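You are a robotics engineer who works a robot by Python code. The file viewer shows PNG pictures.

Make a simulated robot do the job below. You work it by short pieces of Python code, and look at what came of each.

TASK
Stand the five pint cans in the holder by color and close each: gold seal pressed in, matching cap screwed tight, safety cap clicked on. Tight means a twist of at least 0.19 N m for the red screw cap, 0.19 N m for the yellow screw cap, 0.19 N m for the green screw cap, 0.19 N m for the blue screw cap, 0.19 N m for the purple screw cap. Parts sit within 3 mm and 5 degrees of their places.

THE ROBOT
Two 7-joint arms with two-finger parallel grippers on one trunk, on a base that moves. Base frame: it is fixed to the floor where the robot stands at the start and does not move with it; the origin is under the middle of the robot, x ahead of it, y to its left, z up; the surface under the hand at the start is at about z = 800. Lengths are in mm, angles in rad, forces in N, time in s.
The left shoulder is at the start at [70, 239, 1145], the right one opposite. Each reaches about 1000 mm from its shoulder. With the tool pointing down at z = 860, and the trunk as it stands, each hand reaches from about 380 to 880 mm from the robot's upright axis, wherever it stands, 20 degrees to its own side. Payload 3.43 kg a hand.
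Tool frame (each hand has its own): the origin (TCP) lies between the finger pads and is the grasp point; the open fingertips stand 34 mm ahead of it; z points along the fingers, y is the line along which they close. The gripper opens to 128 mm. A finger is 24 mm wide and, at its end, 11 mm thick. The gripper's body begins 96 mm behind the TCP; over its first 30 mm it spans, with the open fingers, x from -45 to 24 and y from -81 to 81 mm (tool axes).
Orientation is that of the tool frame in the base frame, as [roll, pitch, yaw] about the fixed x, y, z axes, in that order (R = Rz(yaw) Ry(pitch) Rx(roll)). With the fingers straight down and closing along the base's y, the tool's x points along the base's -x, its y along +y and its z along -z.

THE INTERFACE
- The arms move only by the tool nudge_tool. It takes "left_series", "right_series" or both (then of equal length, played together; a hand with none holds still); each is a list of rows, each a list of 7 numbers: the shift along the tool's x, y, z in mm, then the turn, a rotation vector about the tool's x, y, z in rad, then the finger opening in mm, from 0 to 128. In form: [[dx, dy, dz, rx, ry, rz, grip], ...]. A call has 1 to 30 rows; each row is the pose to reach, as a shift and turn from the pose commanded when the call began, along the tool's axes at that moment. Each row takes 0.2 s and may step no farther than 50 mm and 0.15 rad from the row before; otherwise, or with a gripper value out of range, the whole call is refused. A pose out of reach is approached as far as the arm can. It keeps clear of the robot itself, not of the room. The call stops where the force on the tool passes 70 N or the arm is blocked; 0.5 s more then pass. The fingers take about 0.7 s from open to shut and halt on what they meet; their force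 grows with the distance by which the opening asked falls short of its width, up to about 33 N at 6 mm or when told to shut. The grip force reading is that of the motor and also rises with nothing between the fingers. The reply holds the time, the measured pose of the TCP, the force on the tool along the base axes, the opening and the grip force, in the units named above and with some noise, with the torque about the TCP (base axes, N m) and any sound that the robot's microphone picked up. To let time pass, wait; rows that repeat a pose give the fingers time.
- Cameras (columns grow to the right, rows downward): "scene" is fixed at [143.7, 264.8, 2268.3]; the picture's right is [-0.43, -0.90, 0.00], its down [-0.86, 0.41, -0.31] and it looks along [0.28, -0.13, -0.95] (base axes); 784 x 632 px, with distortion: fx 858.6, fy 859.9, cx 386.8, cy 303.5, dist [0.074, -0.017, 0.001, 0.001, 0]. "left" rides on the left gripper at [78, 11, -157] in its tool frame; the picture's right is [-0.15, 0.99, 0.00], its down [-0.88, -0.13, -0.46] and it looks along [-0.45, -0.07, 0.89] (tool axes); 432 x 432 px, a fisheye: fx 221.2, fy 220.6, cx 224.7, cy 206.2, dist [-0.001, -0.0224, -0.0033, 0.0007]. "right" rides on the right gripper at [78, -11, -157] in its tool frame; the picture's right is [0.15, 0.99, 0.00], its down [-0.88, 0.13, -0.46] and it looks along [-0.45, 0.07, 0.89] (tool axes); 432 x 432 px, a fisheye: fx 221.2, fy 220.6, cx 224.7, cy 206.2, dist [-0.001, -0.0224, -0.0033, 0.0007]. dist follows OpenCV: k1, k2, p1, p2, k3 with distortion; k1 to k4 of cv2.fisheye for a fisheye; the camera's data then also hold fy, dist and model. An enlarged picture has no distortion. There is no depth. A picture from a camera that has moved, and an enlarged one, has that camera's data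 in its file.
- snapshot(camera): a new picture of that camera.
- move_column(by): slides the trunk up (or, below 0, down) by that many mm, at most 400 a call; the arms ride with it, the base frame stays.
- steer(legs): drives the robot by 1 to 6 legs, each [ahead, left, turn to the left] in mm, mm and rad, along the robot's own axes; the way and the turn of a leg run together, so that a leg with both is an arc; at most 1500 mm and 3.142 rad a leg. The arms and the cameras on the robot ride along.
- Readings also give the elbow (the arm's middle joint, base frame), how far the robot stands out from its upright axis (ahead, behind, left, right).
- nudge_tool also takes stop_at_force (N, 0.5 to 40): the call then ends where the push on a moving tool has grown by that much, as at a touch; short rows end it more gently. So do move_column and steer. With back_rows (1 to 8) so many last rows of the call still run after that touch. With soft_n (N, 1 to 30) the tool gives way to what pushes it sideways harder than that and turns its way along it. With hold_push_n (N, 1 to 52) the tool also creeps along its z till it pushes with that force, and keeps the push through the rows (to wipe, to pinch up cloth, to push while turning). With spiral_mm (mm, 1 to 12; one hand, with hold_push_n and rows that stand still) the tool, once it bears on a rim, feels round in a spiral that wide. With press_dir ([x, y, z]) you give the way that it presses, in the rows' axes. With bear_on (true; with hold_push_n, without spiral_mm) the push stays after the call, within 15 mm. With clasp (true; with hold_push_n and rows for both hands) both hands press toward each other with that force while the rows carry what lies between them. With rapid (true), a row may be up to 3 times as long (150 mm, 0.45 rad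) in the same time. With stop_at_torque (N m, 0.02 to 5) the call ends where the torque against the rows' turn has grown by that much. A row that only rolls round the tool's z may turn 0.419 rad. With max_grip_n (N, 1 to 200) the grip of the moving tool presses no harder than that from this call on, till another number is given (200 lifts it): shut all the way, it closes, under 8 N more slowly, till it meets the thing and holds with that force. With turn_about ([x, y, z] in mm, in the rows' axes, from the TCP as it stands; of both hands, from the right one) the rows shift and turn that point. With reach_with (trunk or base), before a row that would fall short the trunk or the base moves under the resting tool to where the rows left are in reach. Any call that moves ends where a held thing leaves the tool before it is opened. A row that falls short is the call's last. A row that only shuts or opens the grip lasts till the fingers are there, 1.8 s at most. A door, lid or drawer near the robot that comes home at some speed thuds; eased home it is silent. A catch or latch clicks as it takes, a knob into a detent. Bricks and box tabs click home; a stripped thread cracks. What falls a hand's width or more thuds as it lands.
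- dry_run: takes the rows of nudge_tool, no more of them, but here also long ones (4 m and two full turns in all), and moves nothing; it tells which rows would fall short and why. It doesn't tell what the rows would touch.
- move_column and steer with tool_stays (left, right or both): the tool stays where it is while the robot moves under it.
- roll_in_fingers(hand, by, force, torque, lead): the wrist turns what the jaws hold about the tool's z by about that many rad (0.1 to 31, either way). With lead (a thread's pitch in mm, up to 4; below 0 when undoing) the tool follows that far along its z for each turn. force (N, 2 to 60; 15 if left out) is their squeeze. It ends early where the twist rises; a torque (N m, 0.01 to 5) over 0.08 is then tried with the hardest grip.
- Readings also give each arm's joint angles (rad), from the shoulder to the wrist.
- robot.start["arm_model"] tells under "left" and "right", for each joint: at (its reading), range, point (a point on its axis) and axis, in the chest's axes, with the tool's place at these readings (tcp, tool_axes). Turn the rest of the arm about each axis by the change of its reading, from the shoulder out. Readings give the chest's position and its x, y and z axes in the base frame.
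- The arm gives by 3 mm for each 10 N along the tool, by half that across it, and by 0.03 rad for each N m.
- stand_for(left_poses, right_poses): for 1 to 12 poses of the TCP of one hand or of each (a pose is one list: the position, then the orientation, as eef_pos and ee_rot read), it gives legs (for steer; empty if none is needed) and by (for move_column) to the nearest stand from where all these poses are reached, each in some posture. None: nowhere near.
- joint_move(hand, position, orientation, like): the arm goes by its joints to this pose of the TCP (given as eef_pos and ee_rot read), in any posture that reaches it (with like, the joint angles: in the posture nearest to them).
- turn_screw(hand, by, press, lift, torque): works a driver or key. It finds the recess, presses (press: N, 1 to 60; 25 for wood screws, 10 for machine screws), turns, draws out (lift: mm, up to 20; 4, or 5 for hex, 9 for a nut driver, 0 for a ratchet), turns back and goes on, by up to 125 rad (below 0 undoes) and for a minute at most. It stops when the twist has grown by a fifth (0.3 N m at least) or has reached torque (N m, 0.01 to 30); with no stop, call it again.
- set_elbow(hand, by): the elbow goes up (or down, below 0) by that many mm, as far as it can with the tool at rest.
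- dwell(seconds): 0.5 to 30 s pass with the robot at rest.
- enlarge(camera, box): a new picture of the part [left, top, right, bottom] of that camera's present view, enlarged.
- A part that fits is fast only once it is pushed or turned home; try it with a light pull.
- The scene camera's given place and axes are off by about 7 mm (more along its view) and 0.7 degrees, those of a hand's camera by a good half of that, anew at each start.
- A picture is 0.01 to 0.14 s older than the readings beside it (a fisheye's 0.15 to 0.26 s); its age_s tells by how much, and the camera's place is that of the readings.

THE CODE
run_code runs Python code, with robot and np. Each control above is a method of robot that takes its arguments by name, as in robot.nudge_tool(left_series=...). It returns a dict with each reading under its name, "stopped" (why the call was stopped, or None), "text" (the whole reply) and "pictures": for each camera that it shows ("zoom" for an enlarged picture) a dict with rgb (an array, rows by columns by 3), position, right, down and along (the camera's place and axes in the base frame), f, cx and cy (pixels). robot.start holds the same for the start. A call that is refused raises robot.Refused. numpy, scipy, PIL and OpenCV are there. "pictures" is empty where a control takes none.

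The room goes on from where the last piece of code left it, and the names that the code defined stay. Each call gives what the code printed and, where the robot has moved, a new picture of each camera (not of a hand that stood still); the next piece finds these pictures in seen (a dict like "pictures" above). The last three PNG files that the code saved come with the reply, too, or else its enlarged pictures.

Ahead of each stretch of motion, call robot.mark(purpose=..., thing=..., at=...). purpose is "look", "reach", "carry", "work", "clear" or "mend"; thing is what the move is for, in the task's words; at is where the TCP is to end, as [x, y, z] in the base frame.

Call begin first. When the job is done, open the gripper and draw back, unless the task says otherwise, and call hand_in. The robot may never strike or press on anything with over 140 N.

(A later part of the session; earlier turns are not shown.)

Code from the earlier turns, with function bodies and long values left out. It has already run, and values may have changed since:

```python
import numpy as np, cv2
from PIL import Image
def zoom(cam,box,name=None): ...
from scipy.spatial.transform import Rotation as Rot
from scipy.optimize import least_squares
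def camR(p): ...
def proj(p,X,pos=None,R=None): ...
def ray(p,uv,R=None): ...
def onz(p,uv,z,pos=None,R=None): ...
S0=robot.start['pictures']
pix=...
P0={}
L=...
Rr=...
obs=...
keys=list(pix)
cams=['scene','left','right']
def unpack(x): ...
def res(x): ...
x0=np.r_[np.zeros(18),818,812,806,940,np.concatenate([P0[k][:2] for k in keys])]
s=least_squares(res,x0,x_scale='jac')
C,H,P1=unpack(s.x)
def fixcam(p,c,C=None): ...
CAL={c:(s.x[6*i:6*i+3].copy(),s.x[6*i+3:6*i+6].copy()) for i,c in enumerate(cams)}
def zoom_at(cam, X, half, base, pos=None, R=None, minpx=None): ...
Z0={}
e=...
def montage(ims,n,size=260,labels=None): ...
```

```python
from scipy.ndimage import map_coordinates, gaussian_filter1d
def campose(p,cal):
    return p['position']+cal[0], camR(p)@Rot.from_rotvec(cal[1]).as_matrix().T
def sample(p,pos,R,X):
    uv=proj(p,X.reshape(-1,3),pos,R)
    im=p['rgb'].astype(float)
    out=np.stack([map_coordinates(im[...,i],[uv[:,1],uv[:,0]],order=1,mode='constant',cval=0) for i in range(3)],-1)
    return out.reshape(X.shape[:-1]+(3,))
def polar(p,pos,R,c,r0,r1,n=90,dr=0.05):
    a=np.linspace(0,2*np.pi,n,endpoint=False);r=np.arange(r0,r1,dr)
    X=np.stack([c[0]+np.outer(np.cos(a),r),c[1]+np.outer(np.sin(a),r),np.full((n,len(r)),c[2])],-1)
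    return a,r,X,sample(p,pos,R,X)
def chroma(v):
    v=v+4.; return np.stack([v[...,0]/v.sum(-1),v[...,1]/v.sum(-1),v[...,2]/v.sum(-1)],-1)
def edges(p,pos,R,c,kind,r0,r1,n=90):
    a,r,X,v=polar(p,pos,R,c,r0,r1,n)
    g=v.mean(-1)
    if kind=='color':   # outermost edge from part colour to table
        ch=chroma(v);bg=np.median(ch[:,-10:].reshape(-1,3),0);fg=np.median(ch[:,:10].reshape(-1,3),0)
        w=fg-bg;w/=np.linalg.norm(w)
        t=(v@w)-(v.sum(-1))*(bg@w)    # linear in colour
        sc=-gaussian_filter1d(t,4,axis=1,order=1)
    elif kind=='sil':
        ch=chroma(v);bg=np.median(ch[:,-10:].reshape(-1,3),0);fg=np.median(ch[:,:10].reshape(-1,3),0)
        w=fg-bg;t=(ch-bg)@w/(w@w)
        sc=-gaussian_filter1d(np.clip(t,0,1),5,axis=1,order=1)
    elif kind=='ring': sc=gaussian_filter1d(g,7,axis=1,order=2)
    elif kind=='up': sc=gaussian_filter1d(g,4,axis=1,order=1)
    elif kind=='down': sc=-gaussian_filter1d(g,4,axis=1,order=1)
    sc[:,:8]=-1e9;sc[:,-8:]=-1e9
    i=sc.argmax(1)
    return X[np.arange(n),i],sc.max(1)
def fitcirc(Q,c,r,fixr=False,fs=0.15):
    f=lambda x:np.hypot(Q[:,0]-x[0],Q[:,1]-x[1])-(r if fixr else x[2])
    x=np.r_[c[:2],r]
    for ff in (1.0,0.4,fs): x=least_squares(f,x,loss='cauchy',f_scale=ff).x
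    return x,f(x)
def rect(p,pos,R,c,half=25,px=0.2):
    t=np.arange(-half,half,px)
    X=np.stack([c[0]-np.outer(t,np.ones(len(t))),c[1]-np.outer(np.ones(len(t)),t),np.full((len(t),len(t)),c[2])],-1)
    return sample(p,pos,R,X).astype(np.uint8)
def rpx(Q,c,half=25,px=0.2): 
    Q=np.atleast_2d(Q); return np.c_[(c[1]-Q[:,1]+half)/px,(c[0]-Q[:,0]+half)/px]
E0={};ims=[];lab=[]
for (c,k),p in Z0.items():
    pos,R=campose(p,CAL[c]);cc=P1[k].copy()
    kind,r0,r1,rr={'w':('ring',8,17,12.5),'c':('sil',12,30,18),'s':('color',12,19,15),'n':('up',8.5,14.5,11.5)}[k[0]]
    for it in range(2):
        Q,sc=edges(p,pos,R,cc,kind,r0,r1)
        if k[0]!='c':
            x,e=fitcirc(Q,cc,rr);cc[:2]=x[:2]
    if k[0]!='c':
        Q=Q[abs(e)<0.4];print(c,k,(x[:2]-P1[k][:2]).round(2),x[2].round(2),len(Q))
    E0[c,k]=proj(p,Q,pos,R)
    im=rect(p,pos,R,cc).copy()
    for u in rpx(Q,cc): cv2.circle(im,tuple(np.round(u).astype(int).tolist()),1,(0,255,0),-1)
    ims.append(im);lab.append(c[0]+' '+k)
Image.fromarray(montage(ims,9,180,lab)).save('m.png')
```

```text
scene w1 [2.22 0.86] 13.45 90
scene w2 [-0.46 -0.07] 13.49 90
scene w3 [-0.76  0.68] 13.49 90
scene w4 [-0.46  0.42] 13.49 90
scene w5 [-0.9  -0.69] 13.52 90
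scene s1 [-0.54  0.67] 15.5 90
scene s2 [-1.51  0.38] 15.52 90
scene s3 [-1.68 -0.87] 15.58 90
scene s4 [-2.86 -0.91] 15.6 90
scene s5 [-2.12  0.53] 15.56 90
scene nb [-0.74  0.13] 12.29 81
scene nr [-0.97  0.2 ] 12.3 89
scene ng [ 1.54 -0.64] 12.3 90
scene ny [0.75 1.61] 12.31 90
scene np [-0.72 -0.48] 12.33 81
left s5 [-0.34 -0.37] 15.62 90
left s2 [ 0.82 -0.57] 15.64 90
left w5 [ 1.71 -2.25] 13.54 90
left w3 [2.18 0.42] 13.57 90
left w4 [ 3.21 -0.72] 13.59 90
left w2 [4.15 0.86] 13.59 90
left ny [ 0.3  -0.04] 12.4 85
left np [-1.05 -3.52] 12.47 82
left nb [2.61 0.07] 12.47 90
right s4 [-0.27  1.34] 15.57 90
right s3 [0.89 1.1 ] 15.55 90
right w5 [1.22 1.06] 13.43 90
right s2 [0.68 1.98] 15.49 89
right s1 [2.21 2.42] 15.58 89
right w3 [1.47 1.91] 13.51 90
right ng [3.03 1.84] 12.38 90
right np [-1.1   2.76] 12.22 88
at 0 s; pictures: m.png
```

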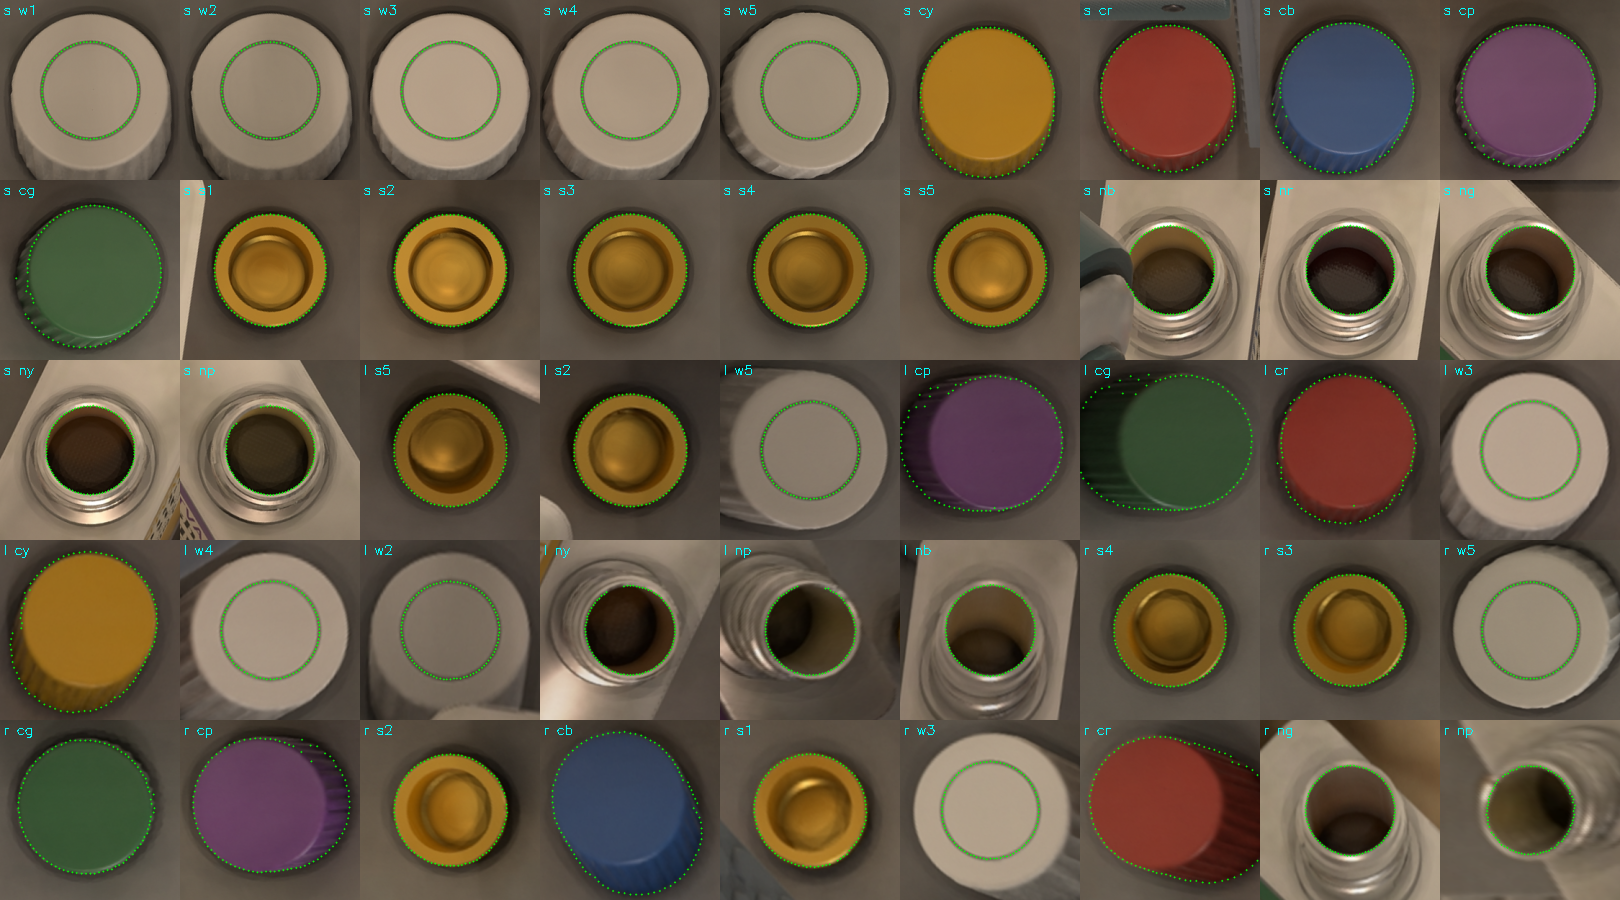

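```python
def campose(p,cal):
    R0=camR(p)
    return p['position']+R0.T@cal[:3], Rot.from_rotvec(cal[3:6]).as_matrix()@R0
def circ_res(p,uv,cal,c,r):
    pos,R=campose(p,cal);Q=np.atleast_2d(onz(p,uv,c[2],pos,R))
    return np.hypot(Q[:,0]-c[0],Q[:,1]-c[1])-r
def cyl_res(p,uv,cal,c,r,z0):
    pos,R=campose(p,cal);A=np.atleast_2d(onz(p,uv,c[2],pos,R))[:,:2];B=np.atleast_2d(onz(p,uv,z0,pos,R))[:,:2]
    d=B-A;t=np.clip(((c[:2]-A)*d).sum(1)/(d*d).sum(1),0,1)
    return np.linalg.norm(A+d*t[:,None]-c[:2],axis=1)-r
def unpack(x):
    cal={c:x[6*i:6*i+6] for i,c in enumerate(cams)}
    H=dict(zip('wcsn',x[18:22]));Rd=dict(zip('wcsn',x[22:26]));zt=x[26]
    P={k:np.r_[x[27+2*i:29+2*i],H[k[0]]] for i,k in enumerate(keys)}
    return cal,H,Rd,zt,P
def res(x,det=False):
    cal,H,Rd,zt,P=unpack(x);r=[]
    for (c,k),uv in E0.items():
        uv=uv[::2]
        e=cyl_res(Z0[c,k],uv,cal[c],P[k],Rd['c'],zt) if k[0]=='c' else circ_res(Z0[c,k],uv,cal[c],P[k],Rd[k[0]])
        if det: print(c,k,np.median(abs(e)).round(2),end='; ')
        e=e/(1.5 if k[0]=='c' else 0.5)
        r+=list(np.sign(e)*np.sqrt(np.log1p((e*2)**2))/2)
    r+=list(x[0:3]/np.array([5,5,9]))+list(x[3:6]/0.010)+list(x[6:9]/2.5)+list(x[9:12]/0.005)+list(x[12:15]/2.5)+list(x[15:18]/0.005)
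    return np.array(r)
x0=[]
for c in cams:
    R0=camR(S0[c]);x0+=list(R0@CAL[c][0])+list(Rot.from_matrix(C[c][1]@R0.T).as_rotvec())
x0=np.r_[x0,820,814,807,951,13.5,18.5,15.5,12.3,800,np.concatenate([P1[k][:2] for k in keys])]
s2=least_squares(res,x0,x_scale='jac');cal,H,Rd,zt,P2=unpack(s2.x)
res(s2.x,True);print()
print(s2.cost,cal,H,Rd,zt)
cov=np.linalg.inv(s2.jac.T@s2.jac);print(np.sqrt(np.diag(cov))[:31].round(3))
for k in P2: print(k,P2[k].round(1))
```

```text
scene w1 0.02; scene w2 0.04; scene w3 0.02; scene w4 0.03; scene w5 0.04; scene cy 0.1; scene cr 0.07; scene cb 0.09; scene cp 0.1; scene cg 0.09; scene s1 0.04; scene s2 0.05; scene s3 0.02; scene s4 0.02; scene s5 0.03; scene nb 0.03; scene nr 0.02; scene ng 0.02; scene ny 0.04; scene np 0.03; left s5 0.03; left s2 0.03; left w5 0.04; left cp 0.14; left cg 0.15; left cr 0.17; left w3 0.02; left cy 0.29; left w4 0.04; left w2 0.02; left ny 0.05; left np 0.06; left nb 0.04; right s4 0.07; right s3 0.05; right w5 0.03; right cg 0.18; right cp 0.13; right s2 0.05; right cb 0.07; right s1 0.07; right w3 0.03; right cr 0.1; right ng 0.04; right np 0.09; 
34.616778165421394 {'scene': array([-4.19454773e+00,  5.87360379e+00,  8.96725885e+00,  5.73095121e-03,
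        1.08565156e-02,  5.88910253e-03]), 'left': array([ 1.10833493e+00,  6.08109505e-01,  4.56481147e+00, -4.89532411e-03,
       -3.94605262e-03, -1.21558450e-03]), 'right': array([-1.84151915e+00,  7.06330516e-02, -5.46037434e+00,  3.71839880e-03,
       -2.75504641e-03,  2.40618902e-03])} {'w': np.float64(822.0852118875558), 'c': np.float64(816.9483558602045), 's': np.float64(809.0165006489037), 'n': np.float64(954.8405388787122)} {'w': np.float64(13.458019817424725), 'c': np.float64(18.40764228511531), 's': np.float64(15.505546475013771), 'n': np.float64(12.230762415193535)} 803.8918739888501
[2.198e+00 2.014e+00 5.758e+00 1.000e-03 1.000e-03 3.000e-03 2.137e+00
 1.812e+00 1.767e+00 1.000e-03 2.000e-03 3.000e-03 2.202e+00 1.855e+00
 1.793e+00 1.000e-03 1.000e-03 3.000e-03 3.117e+00 3.161e+00 3.168e+00
 2.529e+00 7.700e-02 1.420e-01 8.800e-02 7.100e-02 3.223e+00 3.379e+00
 2.601e+00 2.896e+00 2.428e+00]
w1 [920.2 332.  822.1]
w2 [811.  337.7 822.1]
w3 [587.  233.1 822.1]
w4 [608.   52.  822.1]
w5 [362.1 -26.1 822.1]
cy [661.1 244.1 816.9]
cr [563.7 330.2 816.9]
cb [703.   24.7 816.9]
cp [410.9  84.6 816.9]
cg [408.2 -95.2 816.9]
s1 [690.8  79.2 809. ]
s2 [408.8 172.9 809. ]
s3 [284.7  20.7 809. ]
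s4 [288.2 -32.7 809. ]
s5 [277.4 274.3 809. ]
nb [649.5 334.1 954.8]
nr [630.1 140.  954.8]
ng [ 656.7 -102.3  954.8]
ny [366.  275.4 954.8]
np [326.2 128.7 954.8]
at 0 s; pictures: none, as the robot has not moved
```

```python
for i in range(3):
    r=robot.snapshot(camera='left');print(r.keys() if i==0 else '',r['pictures']['left']['position'],r['pictures']['left']['along'],r.get('left_eef_pos'),r.get('left_ee_rot'))
print(robot.start['left_eef_pos'],robot.start['left_ee_rot'],robot.start['right_eef_pos'],robot.start['right_ee_rot'])
ZH={}
ZH['s1']=zoom('scene',[272,325,402,425],'a1.png')
ZH['s2']=zoom('scene',[365,280,495,380],'a2.png')
ZH['s3']=zoom('scene',[460,232,590,332],'a3.png')
```

```text
dict_keys(['stopped', 'text', 'taken', 'pictures']) [ 404.1  372.  1281.1] [ 0.4503 -0.0667 -0.8904] None None
 [ 404.1  372.  1281.1] [ 0.4503 -0.0667 -0.8904] None None
 [ 404.1  372.  1281.1] [ 0.4503 -0.0667 -0.8904] None None
[483.0, 358.7, 1122.9] [-3.14, 0.0, 3.14] [507.0, -126.0, 1073.0] [-3.141, -0.002, 3.142]
at 0 s; pictures: a1.png, a2.png, a3.png
```

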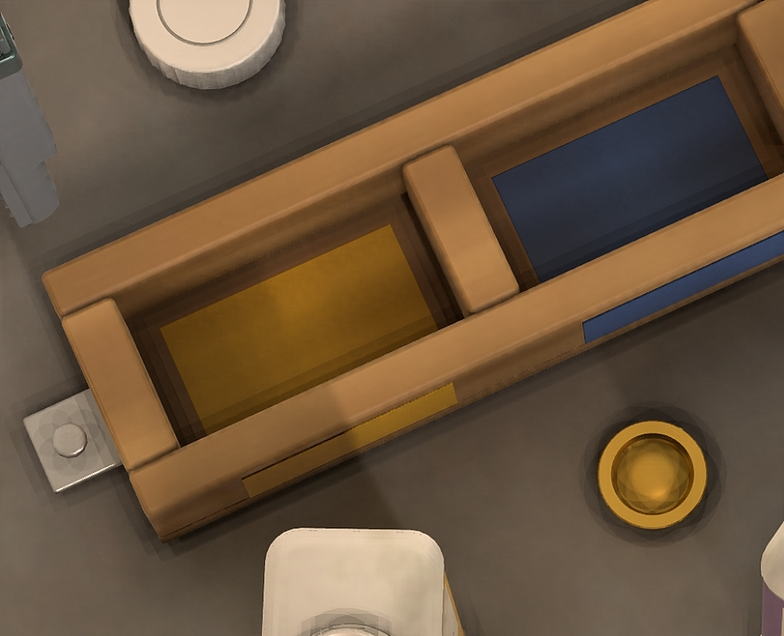

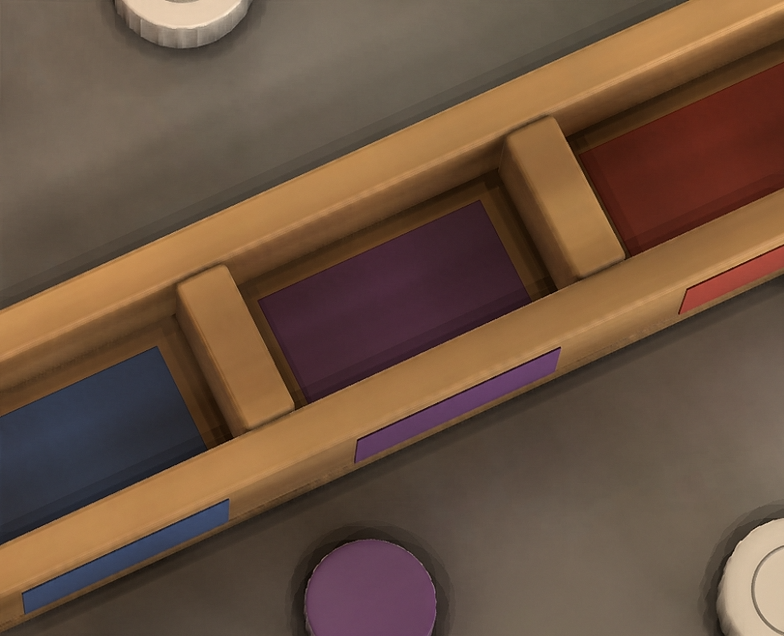

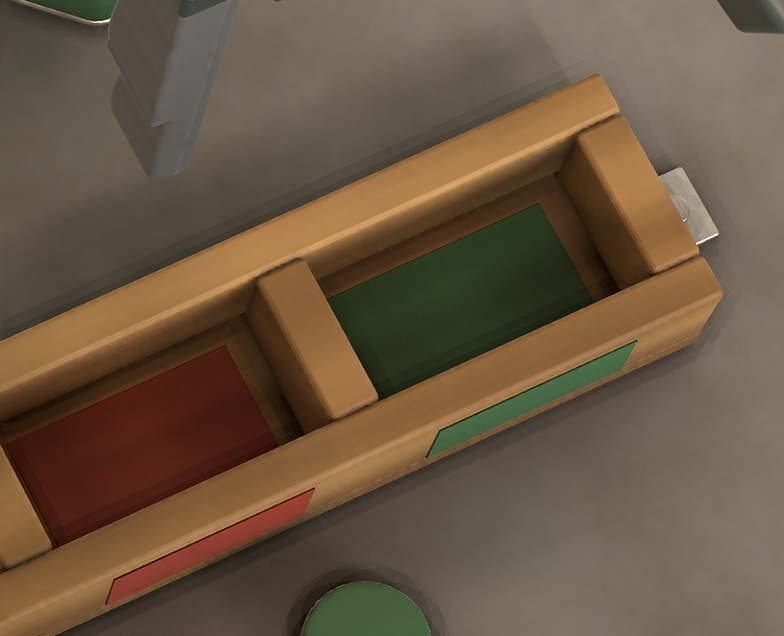

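```python
ZH['r1']=zoom('right',[160,95,250,165],'a1.png')
ZH['r2']=zoom('right',[230,105,320,180],'a2.png')
ZH['l1']=zoom('left',[130,115,215,185],'a3.png')
def Wz(name,uv,z):
    p=ZH[name];c={'s':'scene','l':'left','r':'right'}[name[0]]
    return onz(p,uv,z,*campose(p,cal[c]))
for n,uv in [('s1',(160,329)),('s1',(391,224)),('s1',(492,178)),('s1',(720,75)),('s2',(258,301)),('s2',(481,200)),('s3',(228,346)),('s3',(539,204))]:
    print(n,uv,Wz(n,uv,810).round(1))
```

```text
s1 (160, 329) [505.9 282.8 810. ]
s1 (391, 224) [506.2 210.6 810. ]
s1 (492, 178) [506.4 178.7 810. ]
s1 (720, 75) [506.6 106.3 810. ]
s2 (258, 301) [506.7  74.7 810. ]
s2 (481, 200) [506.9   2.7 810. ]
s3 (228, 346) [ 506.9 -101.7  810. ]
s3 (539, 204) [ 507.6 -204.9  810. ]
at 0 s; pictures: a1.png, a2.png, a3.png
```

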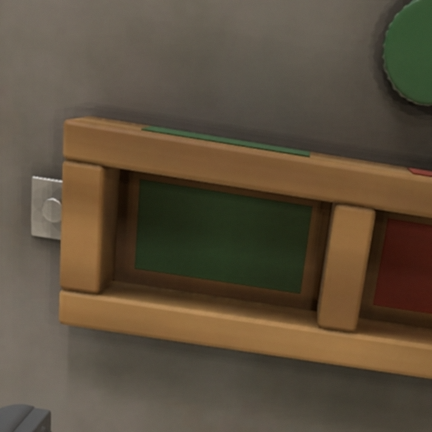

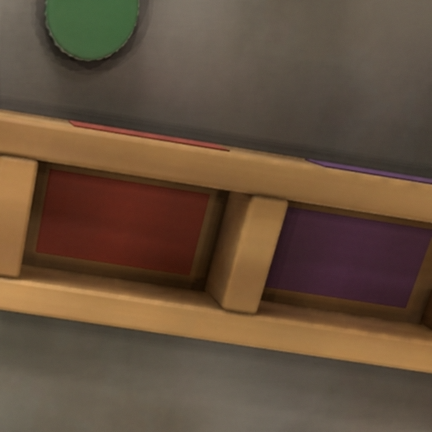

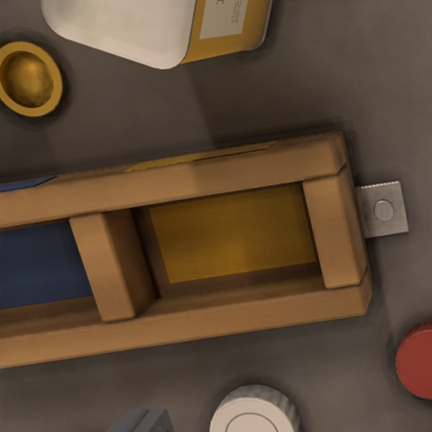

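```python
def tri(lst):
    A=np.zeros((3,3));b=np.zeros(3);rs=[]
    for p,c,uv in lst:
        pos,R=campose(p,cal[c]);d=ray(p,uv,R)[0];M=np.eye(3)-np.outer(d,d);A+=M;b+=M@pos;rs.append((M,pos))
    X=np.linalg.solve(A,b);return X.round(1),[np.linalg.norm(M@(X-pos)).round(2) for M,pos in rs]
print('green floor',tri([(ZH['s3'],'scene',(539,204)),(ZH['r1'],'right',(134,269))]))
print('red floor',tri([(ZH['s3'],'scene',(228,346)),(ZH['r2'],'right',(36,253))]))
print('purple floor',tri([(ZH['s2'],'scene',(258,301)),(ZH['r2'],'right',(407,309))]))
print('yellow floor',tri([(ZH['s1'],'scene',(391,224)),(ZH['l1'],'left',(169,284))]))
print('top corner',tri([(ZH['s3'],'scene',(598,74)),(ZH['r1'],'right',(59,322))]))
print('top corner',tri([(ZH['s3'],'scene',(722,294)),(ZH['r1'],'right',(64,124))]))
print('top corner',tri([(ZH['s1'],'scene',(42,274)),(ZH['l1'],'left',(366,315))]))
print('bolt',tri([(ZH['s1'],'scene',(69,439)),(ZH['l1'],'left',(384,210))]))
def rect2(p,c,x0,x1,y0,y1,z,px=0.25):
    xs=np.arange(x1,x0,-px);ys=np.arange(y1,y0,-px)
    X=np.stack([np.outer(xs,np.ones(len(ys))),np.outer(np.ones(len(xs)),ys),np.full((len(xs),len(ys)),z)],-1)
    im=sample(p,*campose(p,cal[c]),X).astype(np.uint8).copy()
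    for x in np.arange(np.ceil(x0/10)*10,x1,10):
        v=int(round((x1-x)/px));cv2.line(im,(0,v),(8,v),(0,255,255),1);cv2.putText(im,'%d'%x,(10,v+4),0,.35,(0,255,255),1)
    for y in np.arange(np.ceil(y0/10)*10,y1,10):
        u=int(round((y1-y)/px));cv2.line(im,(u,0),(u,8),(0,255,255),1);cv2.putText(im,'%d'%y,(u-12,20),0,.35,(0,255,255),1)
    return im
```

```text
green floor (array([ 507.5, -204.6,  811.3]), [np.float64(0.27), np.float64(0.27)])
red floor (array([ 506.4, -100.4,  815. ]), [np.float64(0.68), np.float64(0.68)])
purple floor (array([506.1,  75.4, 814. ]), [np.float64(0.46), np.float64(0.46)])
yellow floor (array([506.2, 210.4, 811.5]), [np.float64(0.44), np.float64(0.44)])
top corner (array([ 526.2, -227.2,  847.6]), [np.float64(0.33), np.float64(0.33)])
top corner (array([ 453.5, -229.3,  840.9]), [np.float64(0.16), np.float64(0.16)])
top corner (array([527.6, 306.1, 838.9]), [np.float64(0.57), np.float64(0.57)])
bolt (array([489.6, 318.7, 799.7]), [np.float64(0.47), np.float64(0.47)])
at 0 s; pictures: none, as the robot has not moved
```

```python
zt_h=844
a=np.vstack([rect2(ZH['s3'],'scene',440,540,-240,-40,zt_h,.2),rect2(ZH['r1'],'right',440,540,-240,-40,zt_h,.2)])
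b=np.vstack([rect2(ZH['s1'],'scene',440,540,130,330,zt_h,.2),rect2(ZH['l1'],'left',440,540,130,330,zt_h,.2)])
Image.fromarray(a).save('a1.png');Image.fromarray(b).save('a2.png')
```

```text
at 0 s; pictures: a1.png, a2.png
```

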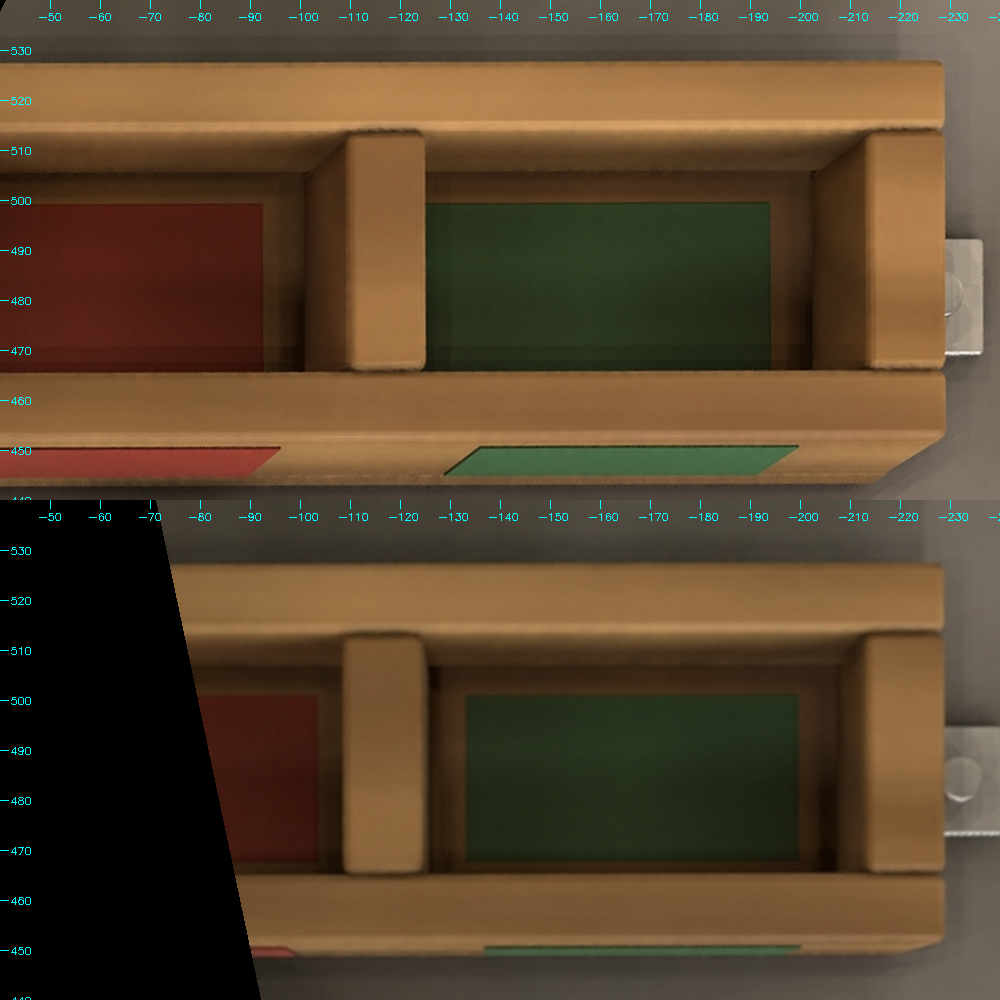

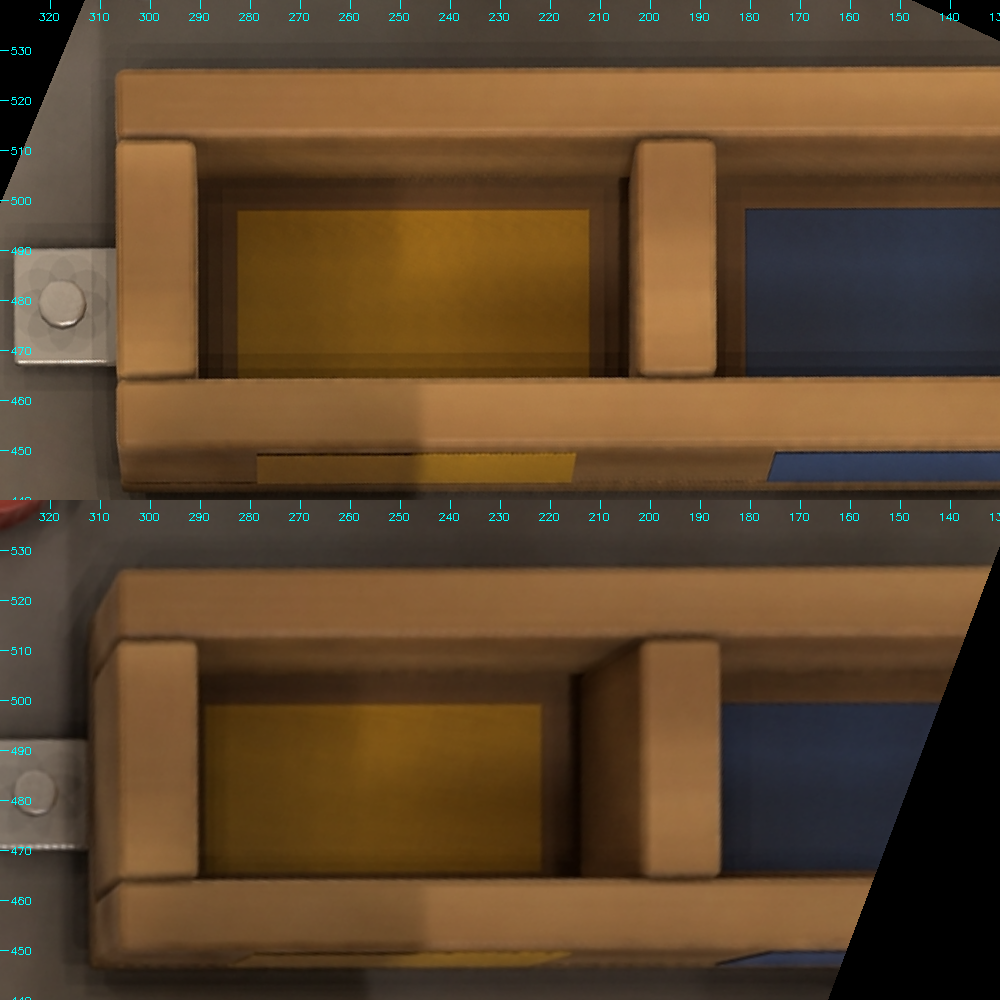

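```python
def rect3(p,c,cc,half,px=0.25,yaw=0):
    t=np.arange(-half,half,px);ex=np.array([np.cos(yaw),np.sin(yaw),0]);ey=np.array([-np.sin(yaw),np.cos(yaw),0])
    X=np.asarray(cc)-t[:,None,None]*ex-t[None,:,None]*ey
    im=sample(p,*campose(p,cal[c]),X).astype(np.uint8).copy()
    n=len(t)
    for q in np.arange(-half//10*10,half,10):
        v=int(round((half+q)/px));cv2.line(im,(0,v),(6,v),(0,255,255),1);cv2.line(im,(v,0),(v,6),(0,255,255),1)
    cv2.drawMarker(im,(n//2,n//2),(0,255,0),cv2.MARKER_CROSS,12,1)
    return im
ims=[];lab=[]
for (c,k),p in Z0.items():
    if k[0]=='n':
        ims.append(rect3(p,c,np.r_[P2[k][:2],937],55,.275));lab.append(c+k)
Image.fromarray(montage(ims,4,400,lab)).save('m.png')
```

```text
at 0 s; pictures: m.png
```

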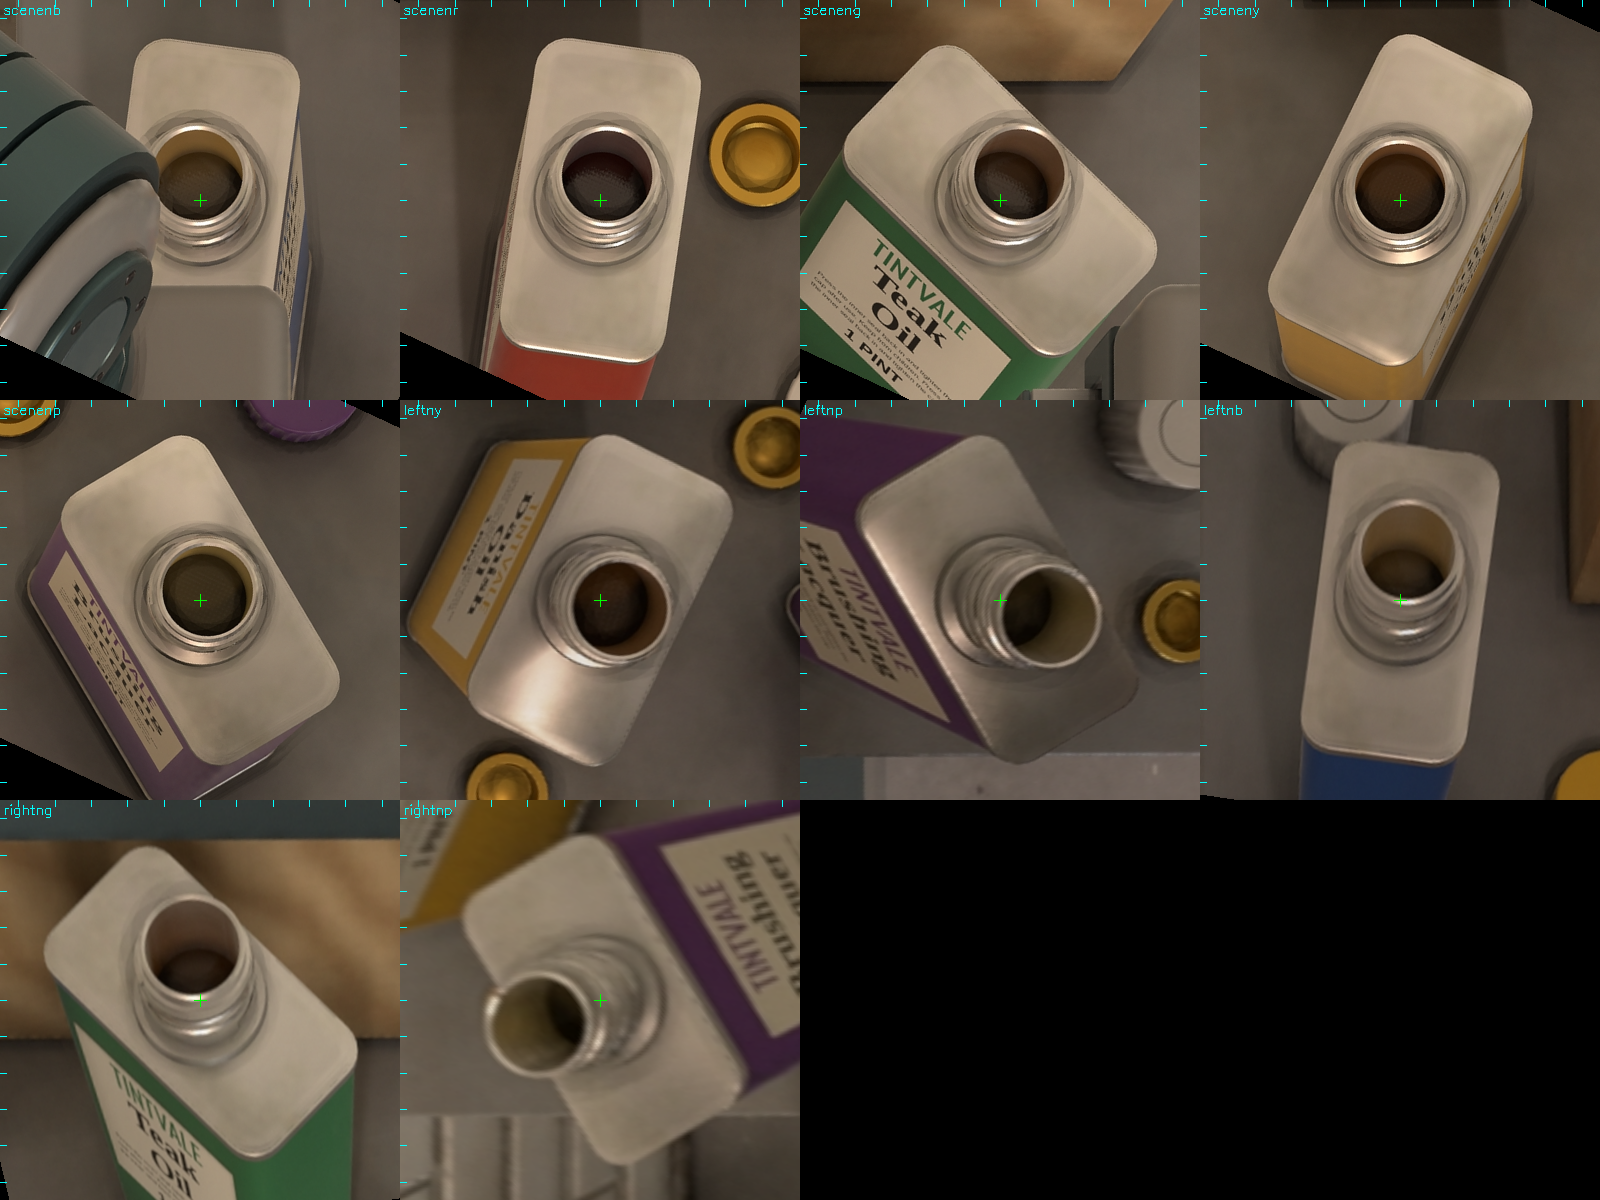

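```python
def rr_edges(p,pos,R,cc,yaw,a=42.5,b=22.5,w=3):
    ex=np.array([np.cos(yaw),np.sin(yaw),0]);ey=np.array([-np.sin(yaw),np.cos(yaw),0]);out=[]
    t=np.arange(-w,w,0.05)
    for nvec,tv,dist,half in [(ey,ex,b,a-10),(-ey,ex,b,a-10),(ex,ey,a,b-10),(-ex,ey,a,b-10)]:
        ss=np.linspace(-half,half,int(half))
        X=np.asarray(cc)+ss[:,None,None]*tv+(dist+t)[None,:,None]*nvec
        g=sample(p,pos,R,X).mean(-1);sc=-gaussian_filter1d(g,5,axis=1,order=1);i=sc[:,8:-8].argmax(1)+8
        out.append(X[np.arange(len(ss)),i])
    return out
def fit_can(p,pos,R,cc,yaw,a=42.5,b=22.5):
    x=np.r_[cc[:2],yaw,a,b]
    for it in range(3):
        E=rr_edges(p,pos,R,np.r_[x[:2],cc[2]],x[2],a,b)
        def f(x):
            ex=np.array([np.cos(x[2]),np.sin(x[2])]);ey=np.array([-ex[1],ex[0]])
            return np.concatenate([(E[0][:,:2]-x[:2])@ey-x[4],-(E[1][:,:2]-x[:2])@ey-x[4],(E[2][:,:2]-x[:2])@ex-x[3],-(E[3][:,:2]-x[:2])@ex-x[3]])
        x=least_squares(f,x,loss='cauchy',f_scale=.2).x
    return x
YAW={}
y0=dict(nb=-7,nr=-8,ng=46,ny=-26,np=31)
for (c,k),p in Z0.items():
    if k[0]=='n':
        x=fit_can(p,*campose(p,cal[c]),np.r_[P2[k][:2],937],np.radians(y0[k]))
        print(c,k,(x[:2]-P2[k][:2]).round(2),np.degrees(x[2]).round(2),x[3:].round(2))
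        YAW.setdefault(k,[]).append(x[2])
ZF={}
ZF['l1']=zoom('left',[90,175,190,275],'a1.png')
ZF['l2']=zoom('left',[285,155,385,255],'a2.png')
```

```text
scene nb [ 0.85 -0.2 ] -7.5 [42.15 22.99]
scene nr [0.06 0.02] -8.14 [42.99 23.01]
scene ng [ 0.09 -0.04] 45.94 [42.96 22.99]
scene ny [0.16 0.03] -25.98 [42.91 22.96]
scene np [0.07 0.  ] 30.61 [42.97 23.  ]
left ny [ 0.07 -0.07] -26.0 [42.81 22.95]
left np [0.42 0.36] 30.72 [42.56 22.97]
left nb [-0.3   0.07] -7.55 [42.89 22.98]
right ng [-0.2  -0.08] 45.91 [42.99 23.04]
right np [ 0.1  -0.49] 30.49 [43.07 22.92]
at 0 s; pictures: a1.png, a2.png
```

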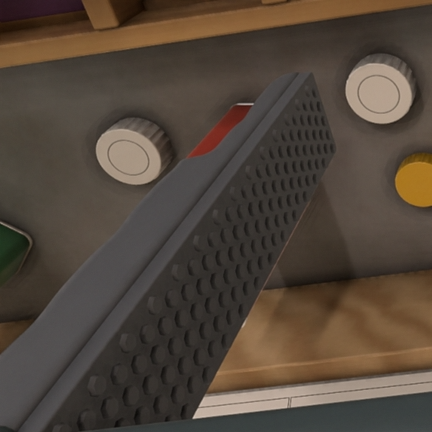

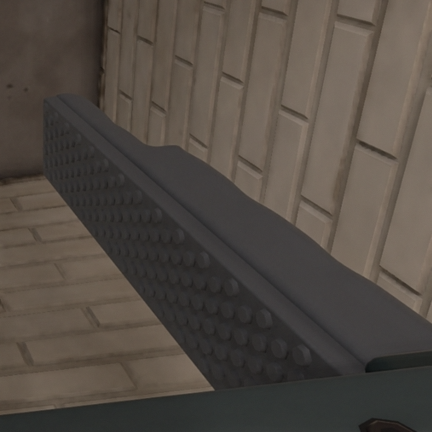

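```python
ZF['r1']=zoom('right',[90,155,190,265],'a1.png')
ZF['r2']=zoom('right',[285,175,385,285],'a2.png')
def toolpose(r,h): return np.array(r[h+'_eef_pos'],float),Rot.from_euler('xyz',r[h+'_ee_rot']).as_matrix()
for h in ('left','right'):
    t,Rt=toolpose(robot.start,h);print(h,(Rt.T@(S0[h]['position']-t)).round(2),(camR(S0[h])@Rt).round(4))
def finger_rect(p,h,side,w,r,calh,px=0.1):
    t,Rt=toolpose(r,h)
    xs=np.arange(20,-20,-px);zs=np.arange(-50,42,px)
    Xt=np.stack([np.outer(xs,np.ones(len(zs))),np.full((len(xs),len(zs)),side*w/2),np.outer(np.ones(len(xs)),zs)],-1)
    im=sample(p,*campose(p,calh),Xt@Rt.T+t);im=np.clip(im*2,0,255).astype(np.uint8).copy()
    for x in (12,0,-12): 
        v=int(round((20-x)/px))
        for u in range(0,len(zs),20): cv2.line(im,(u,v),(u+4,v),(0,255,0),1)
    for z in (34,0):
        u=int(round((z+50)/px))
        for v in range(0,len(xs),20): cv2.line(im,(u,v),(u,v+4),(0,255,0),1)
    return im
ims=[[finger_rect(ZF[h[0]+n],h,sd,127.9,robot.start,cal[h],.125) for n,sd in (('1',-1),('2',1))] for h in ('left','right')]
Image.fromarray(np.vstack([np.hstack(i) for i in ims])).save('m.png')
```

```text
left [  78.92   12.92 -158.22] [[-0.1438  0.9896 -0.001 ]
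 [-0.8812 -0.1285 -0.455 ]
 [-0.4504 -0.0646  0.8905]]
right [  76.91  -10.56 -154.84] [[ 0.1459  0.9894  0.0012]
 [-0.8801  0.1304 -0.4563]
 [-0.4516  0.0656  0.8898]]
at 0 s; pictures: a1.png, a2.png, m.png
```

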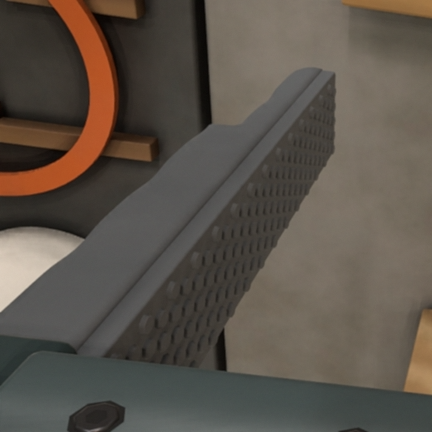

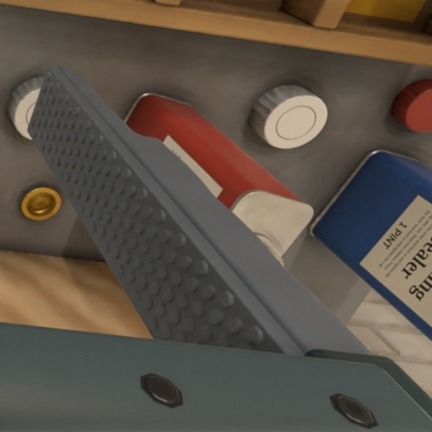

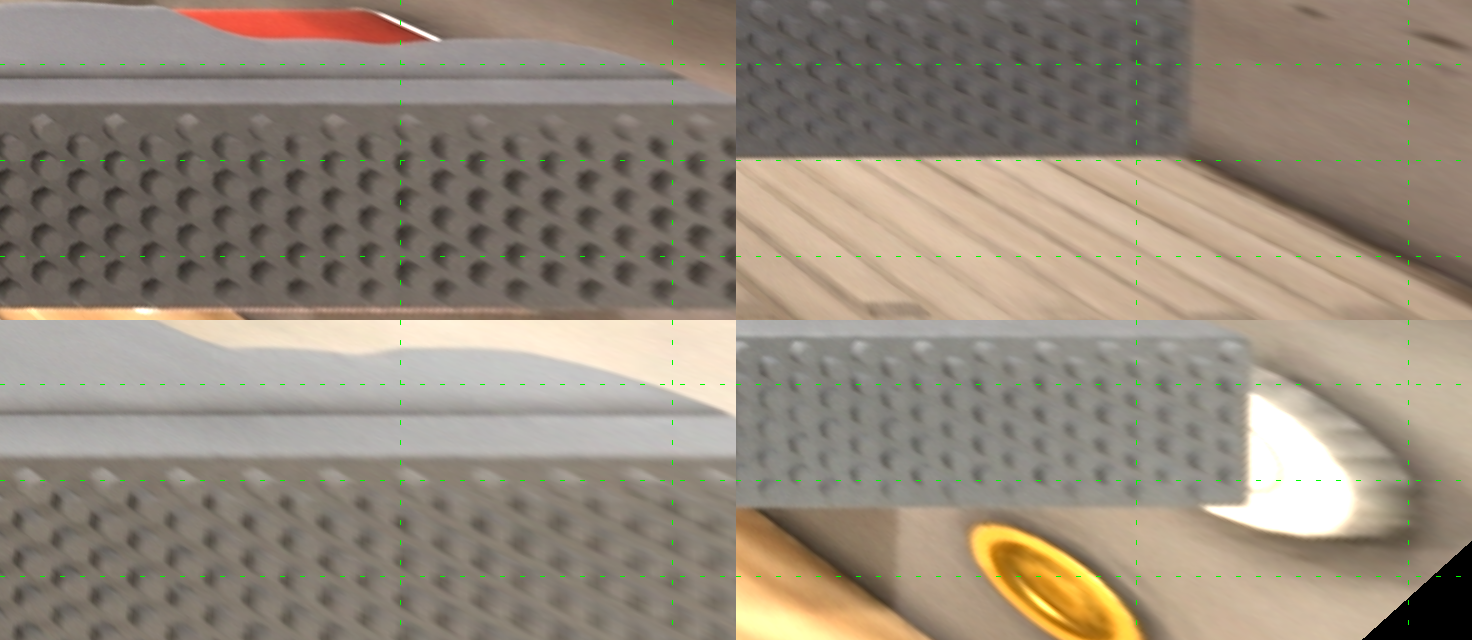

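```python
calf={}
for h,e in (('left',6.35),('right',8.6)):
    t,Rt=toolpose(robot.start,h);c=cal[h].copy();c[:3]+=camR(S0[h])@Rt@np.array([0,-e,0]);calf[h]=c
ims=[[finger_rect(ZF[h[0]+n],h,sd,127.9+3.6,robot.start,calf[h],.125) for n,sd in (('1',-1),('2',1))] for h in ('left','right')]
Image.fromarray(np.vstack([np.hstack(i) for i in ims])).save('m.png')
ZF['lb']=zoom('left',[70,235,400,400],'a1.png')
ZF['rb']=zoom('right',[70,235,400,400],'a2.png')
```

```text
at 0 s; pictures: m.png, a1.png, a2.png
```

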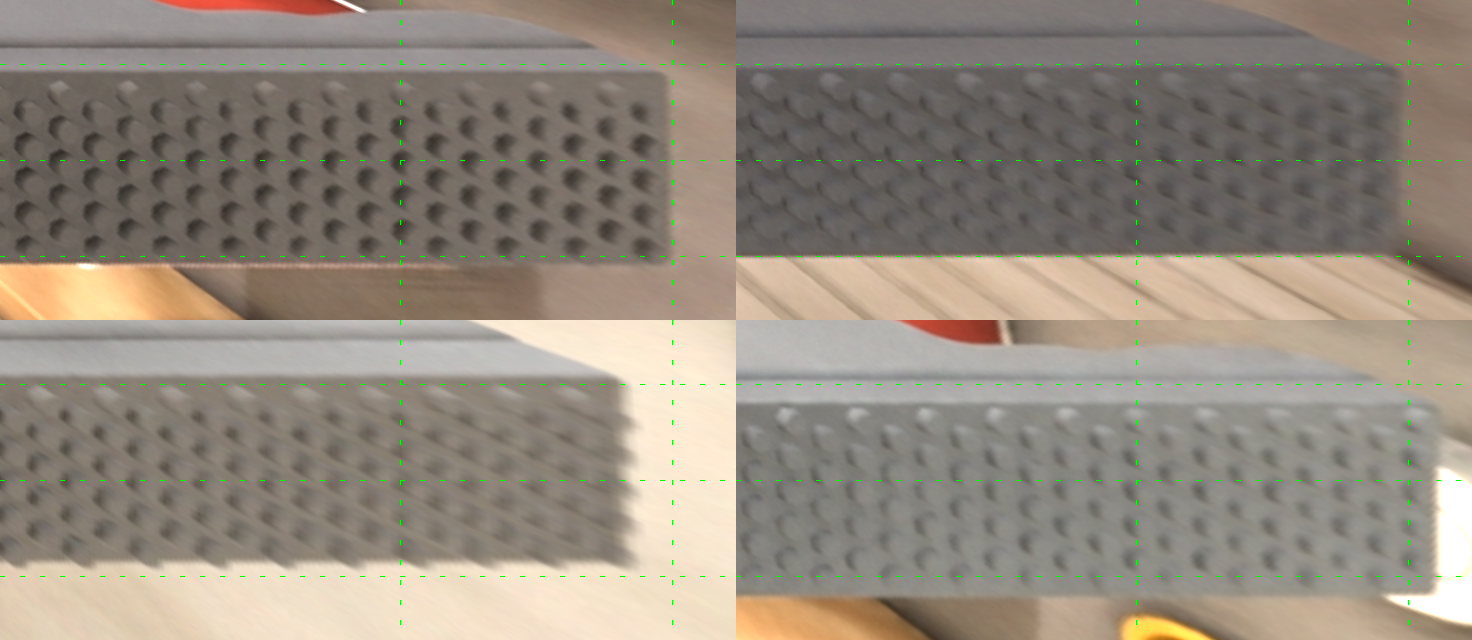

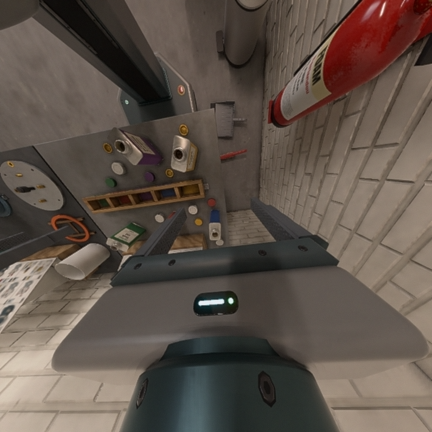

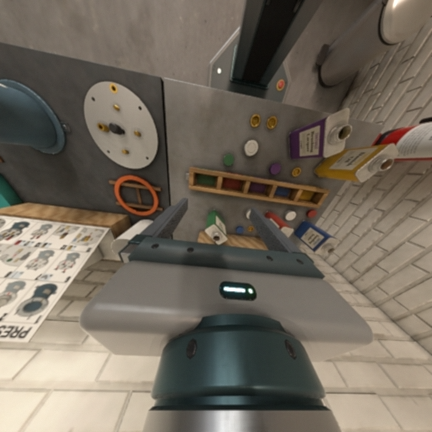

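```python
FE=[]  # (hand, pic, side, w, kind, uv)
gu={('left',-1):(71,265,669),('left',1):(67,255,666),('right',-1):(58,241,622),('right',1):(84,276,701)}
for h in ('left','right'):
  t,Rt=toolpose(robot.start,h)
  for n,sd in (('1',-1),('2',1)):
    p=ZF[h[0]+n];pos,R=campose(p,calf[h]);g=gu[h,sd];y=sd*131.5/2
    out=[]
    for kind,x0 in (('top',20-g[0]*.125),('bot',20-g[1]*.125)):
        for z0 in (-45,-30,-15,0,15):
            xs=x0+np.arange(-1.2,1.2,.03);zs=z0+np.arange(-7,7,.2)
            Xt=np.stack([np.outer(xs,np.ones(len(zs))),np.full((len(xs),len(zs)),y),np.outer(np.ones(len(xs)),zs)],-1)
            v=sample(p,pos,R,Xt@Rt.T+t).mean(-1);v=np.median(v,1)
            i=abs(gaussian_filter1d(v,4,order=1)).argmax();X=np.array([xs[i],y,z0]);out.append(round(xs[i],2))
            FE.append((h,p,sd,kind,proj(p,X@Rt.T+t,pos,R)[0]))
    for x0 in (5,-5):
        zs=-50+g[2]*.125+np.arange(-2,2,.03);xs=x0+np.arange(-5,5,.2)
        Xt=np.stack([np.outer(np.ones(len(zs)),xs),np.full((len(zs),len(xs)),y),np.outer(zs,np.ones(len(xs)))],-1)
        v=np.median(sample(p,pos,R,Xt@Rt.T+t).mean(-1),1)
        i=abs(gaussian_filter1d(v,8,order=1)).argmax();X=np.array([x0,y,zs[i]]);out.append(round(zs[i],2))
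        FE.append((h,p,sd,'tip',proj(p,X@Rt.T+t,pos,R)[0]))
    print(h,sd,[float(o) for o in out])
SC={'left':[(218,735),(346,741),(791,696),(943,657)],'right':[(269,659),(428,690),(819,718),(927,714)]}
ZS={};ims=[]
for h in SC:
    for i,uv in enumerate(SC[h]):
        u,v=((np.array(uv)+.5)/2.5-.5).round().astype(int).tolist()
        ZS[h,i]=zoom(h,[u-14,v-14,u+14,v+14]);ims.append(np.clip(ZS[h,i]['rgb']*2.5,0,255).astype(np.uint8))
Image.fromarray(montage(ims,4,432)).save('m.png')
```

```text
left -1 [11.16, 11.16, 11.16, 11.16, 11.16, -12.92, -12.88, -12.85, -12.85, -13.27, 33.61, 33.66]
left 1 [11.54, 11.6, 11.66, 11.72, 11.74, -12.06, -12.0, -11.93, -11.87, -11.84, 33.05, 32.87]
right -1 [13.02, 13.02, 13.05, 13.05, 13.02, -10.15, -10.22, -10.18, -10.18, -10.24, 28.3, 28.72]
right 1 [9.68, 9.71, 9.65, 9.68, 9.68, -14.47, -14.65, -14.65, -14.86, -14.5, 37.64, 37.76]
at 0 s; pictures: m.png
```

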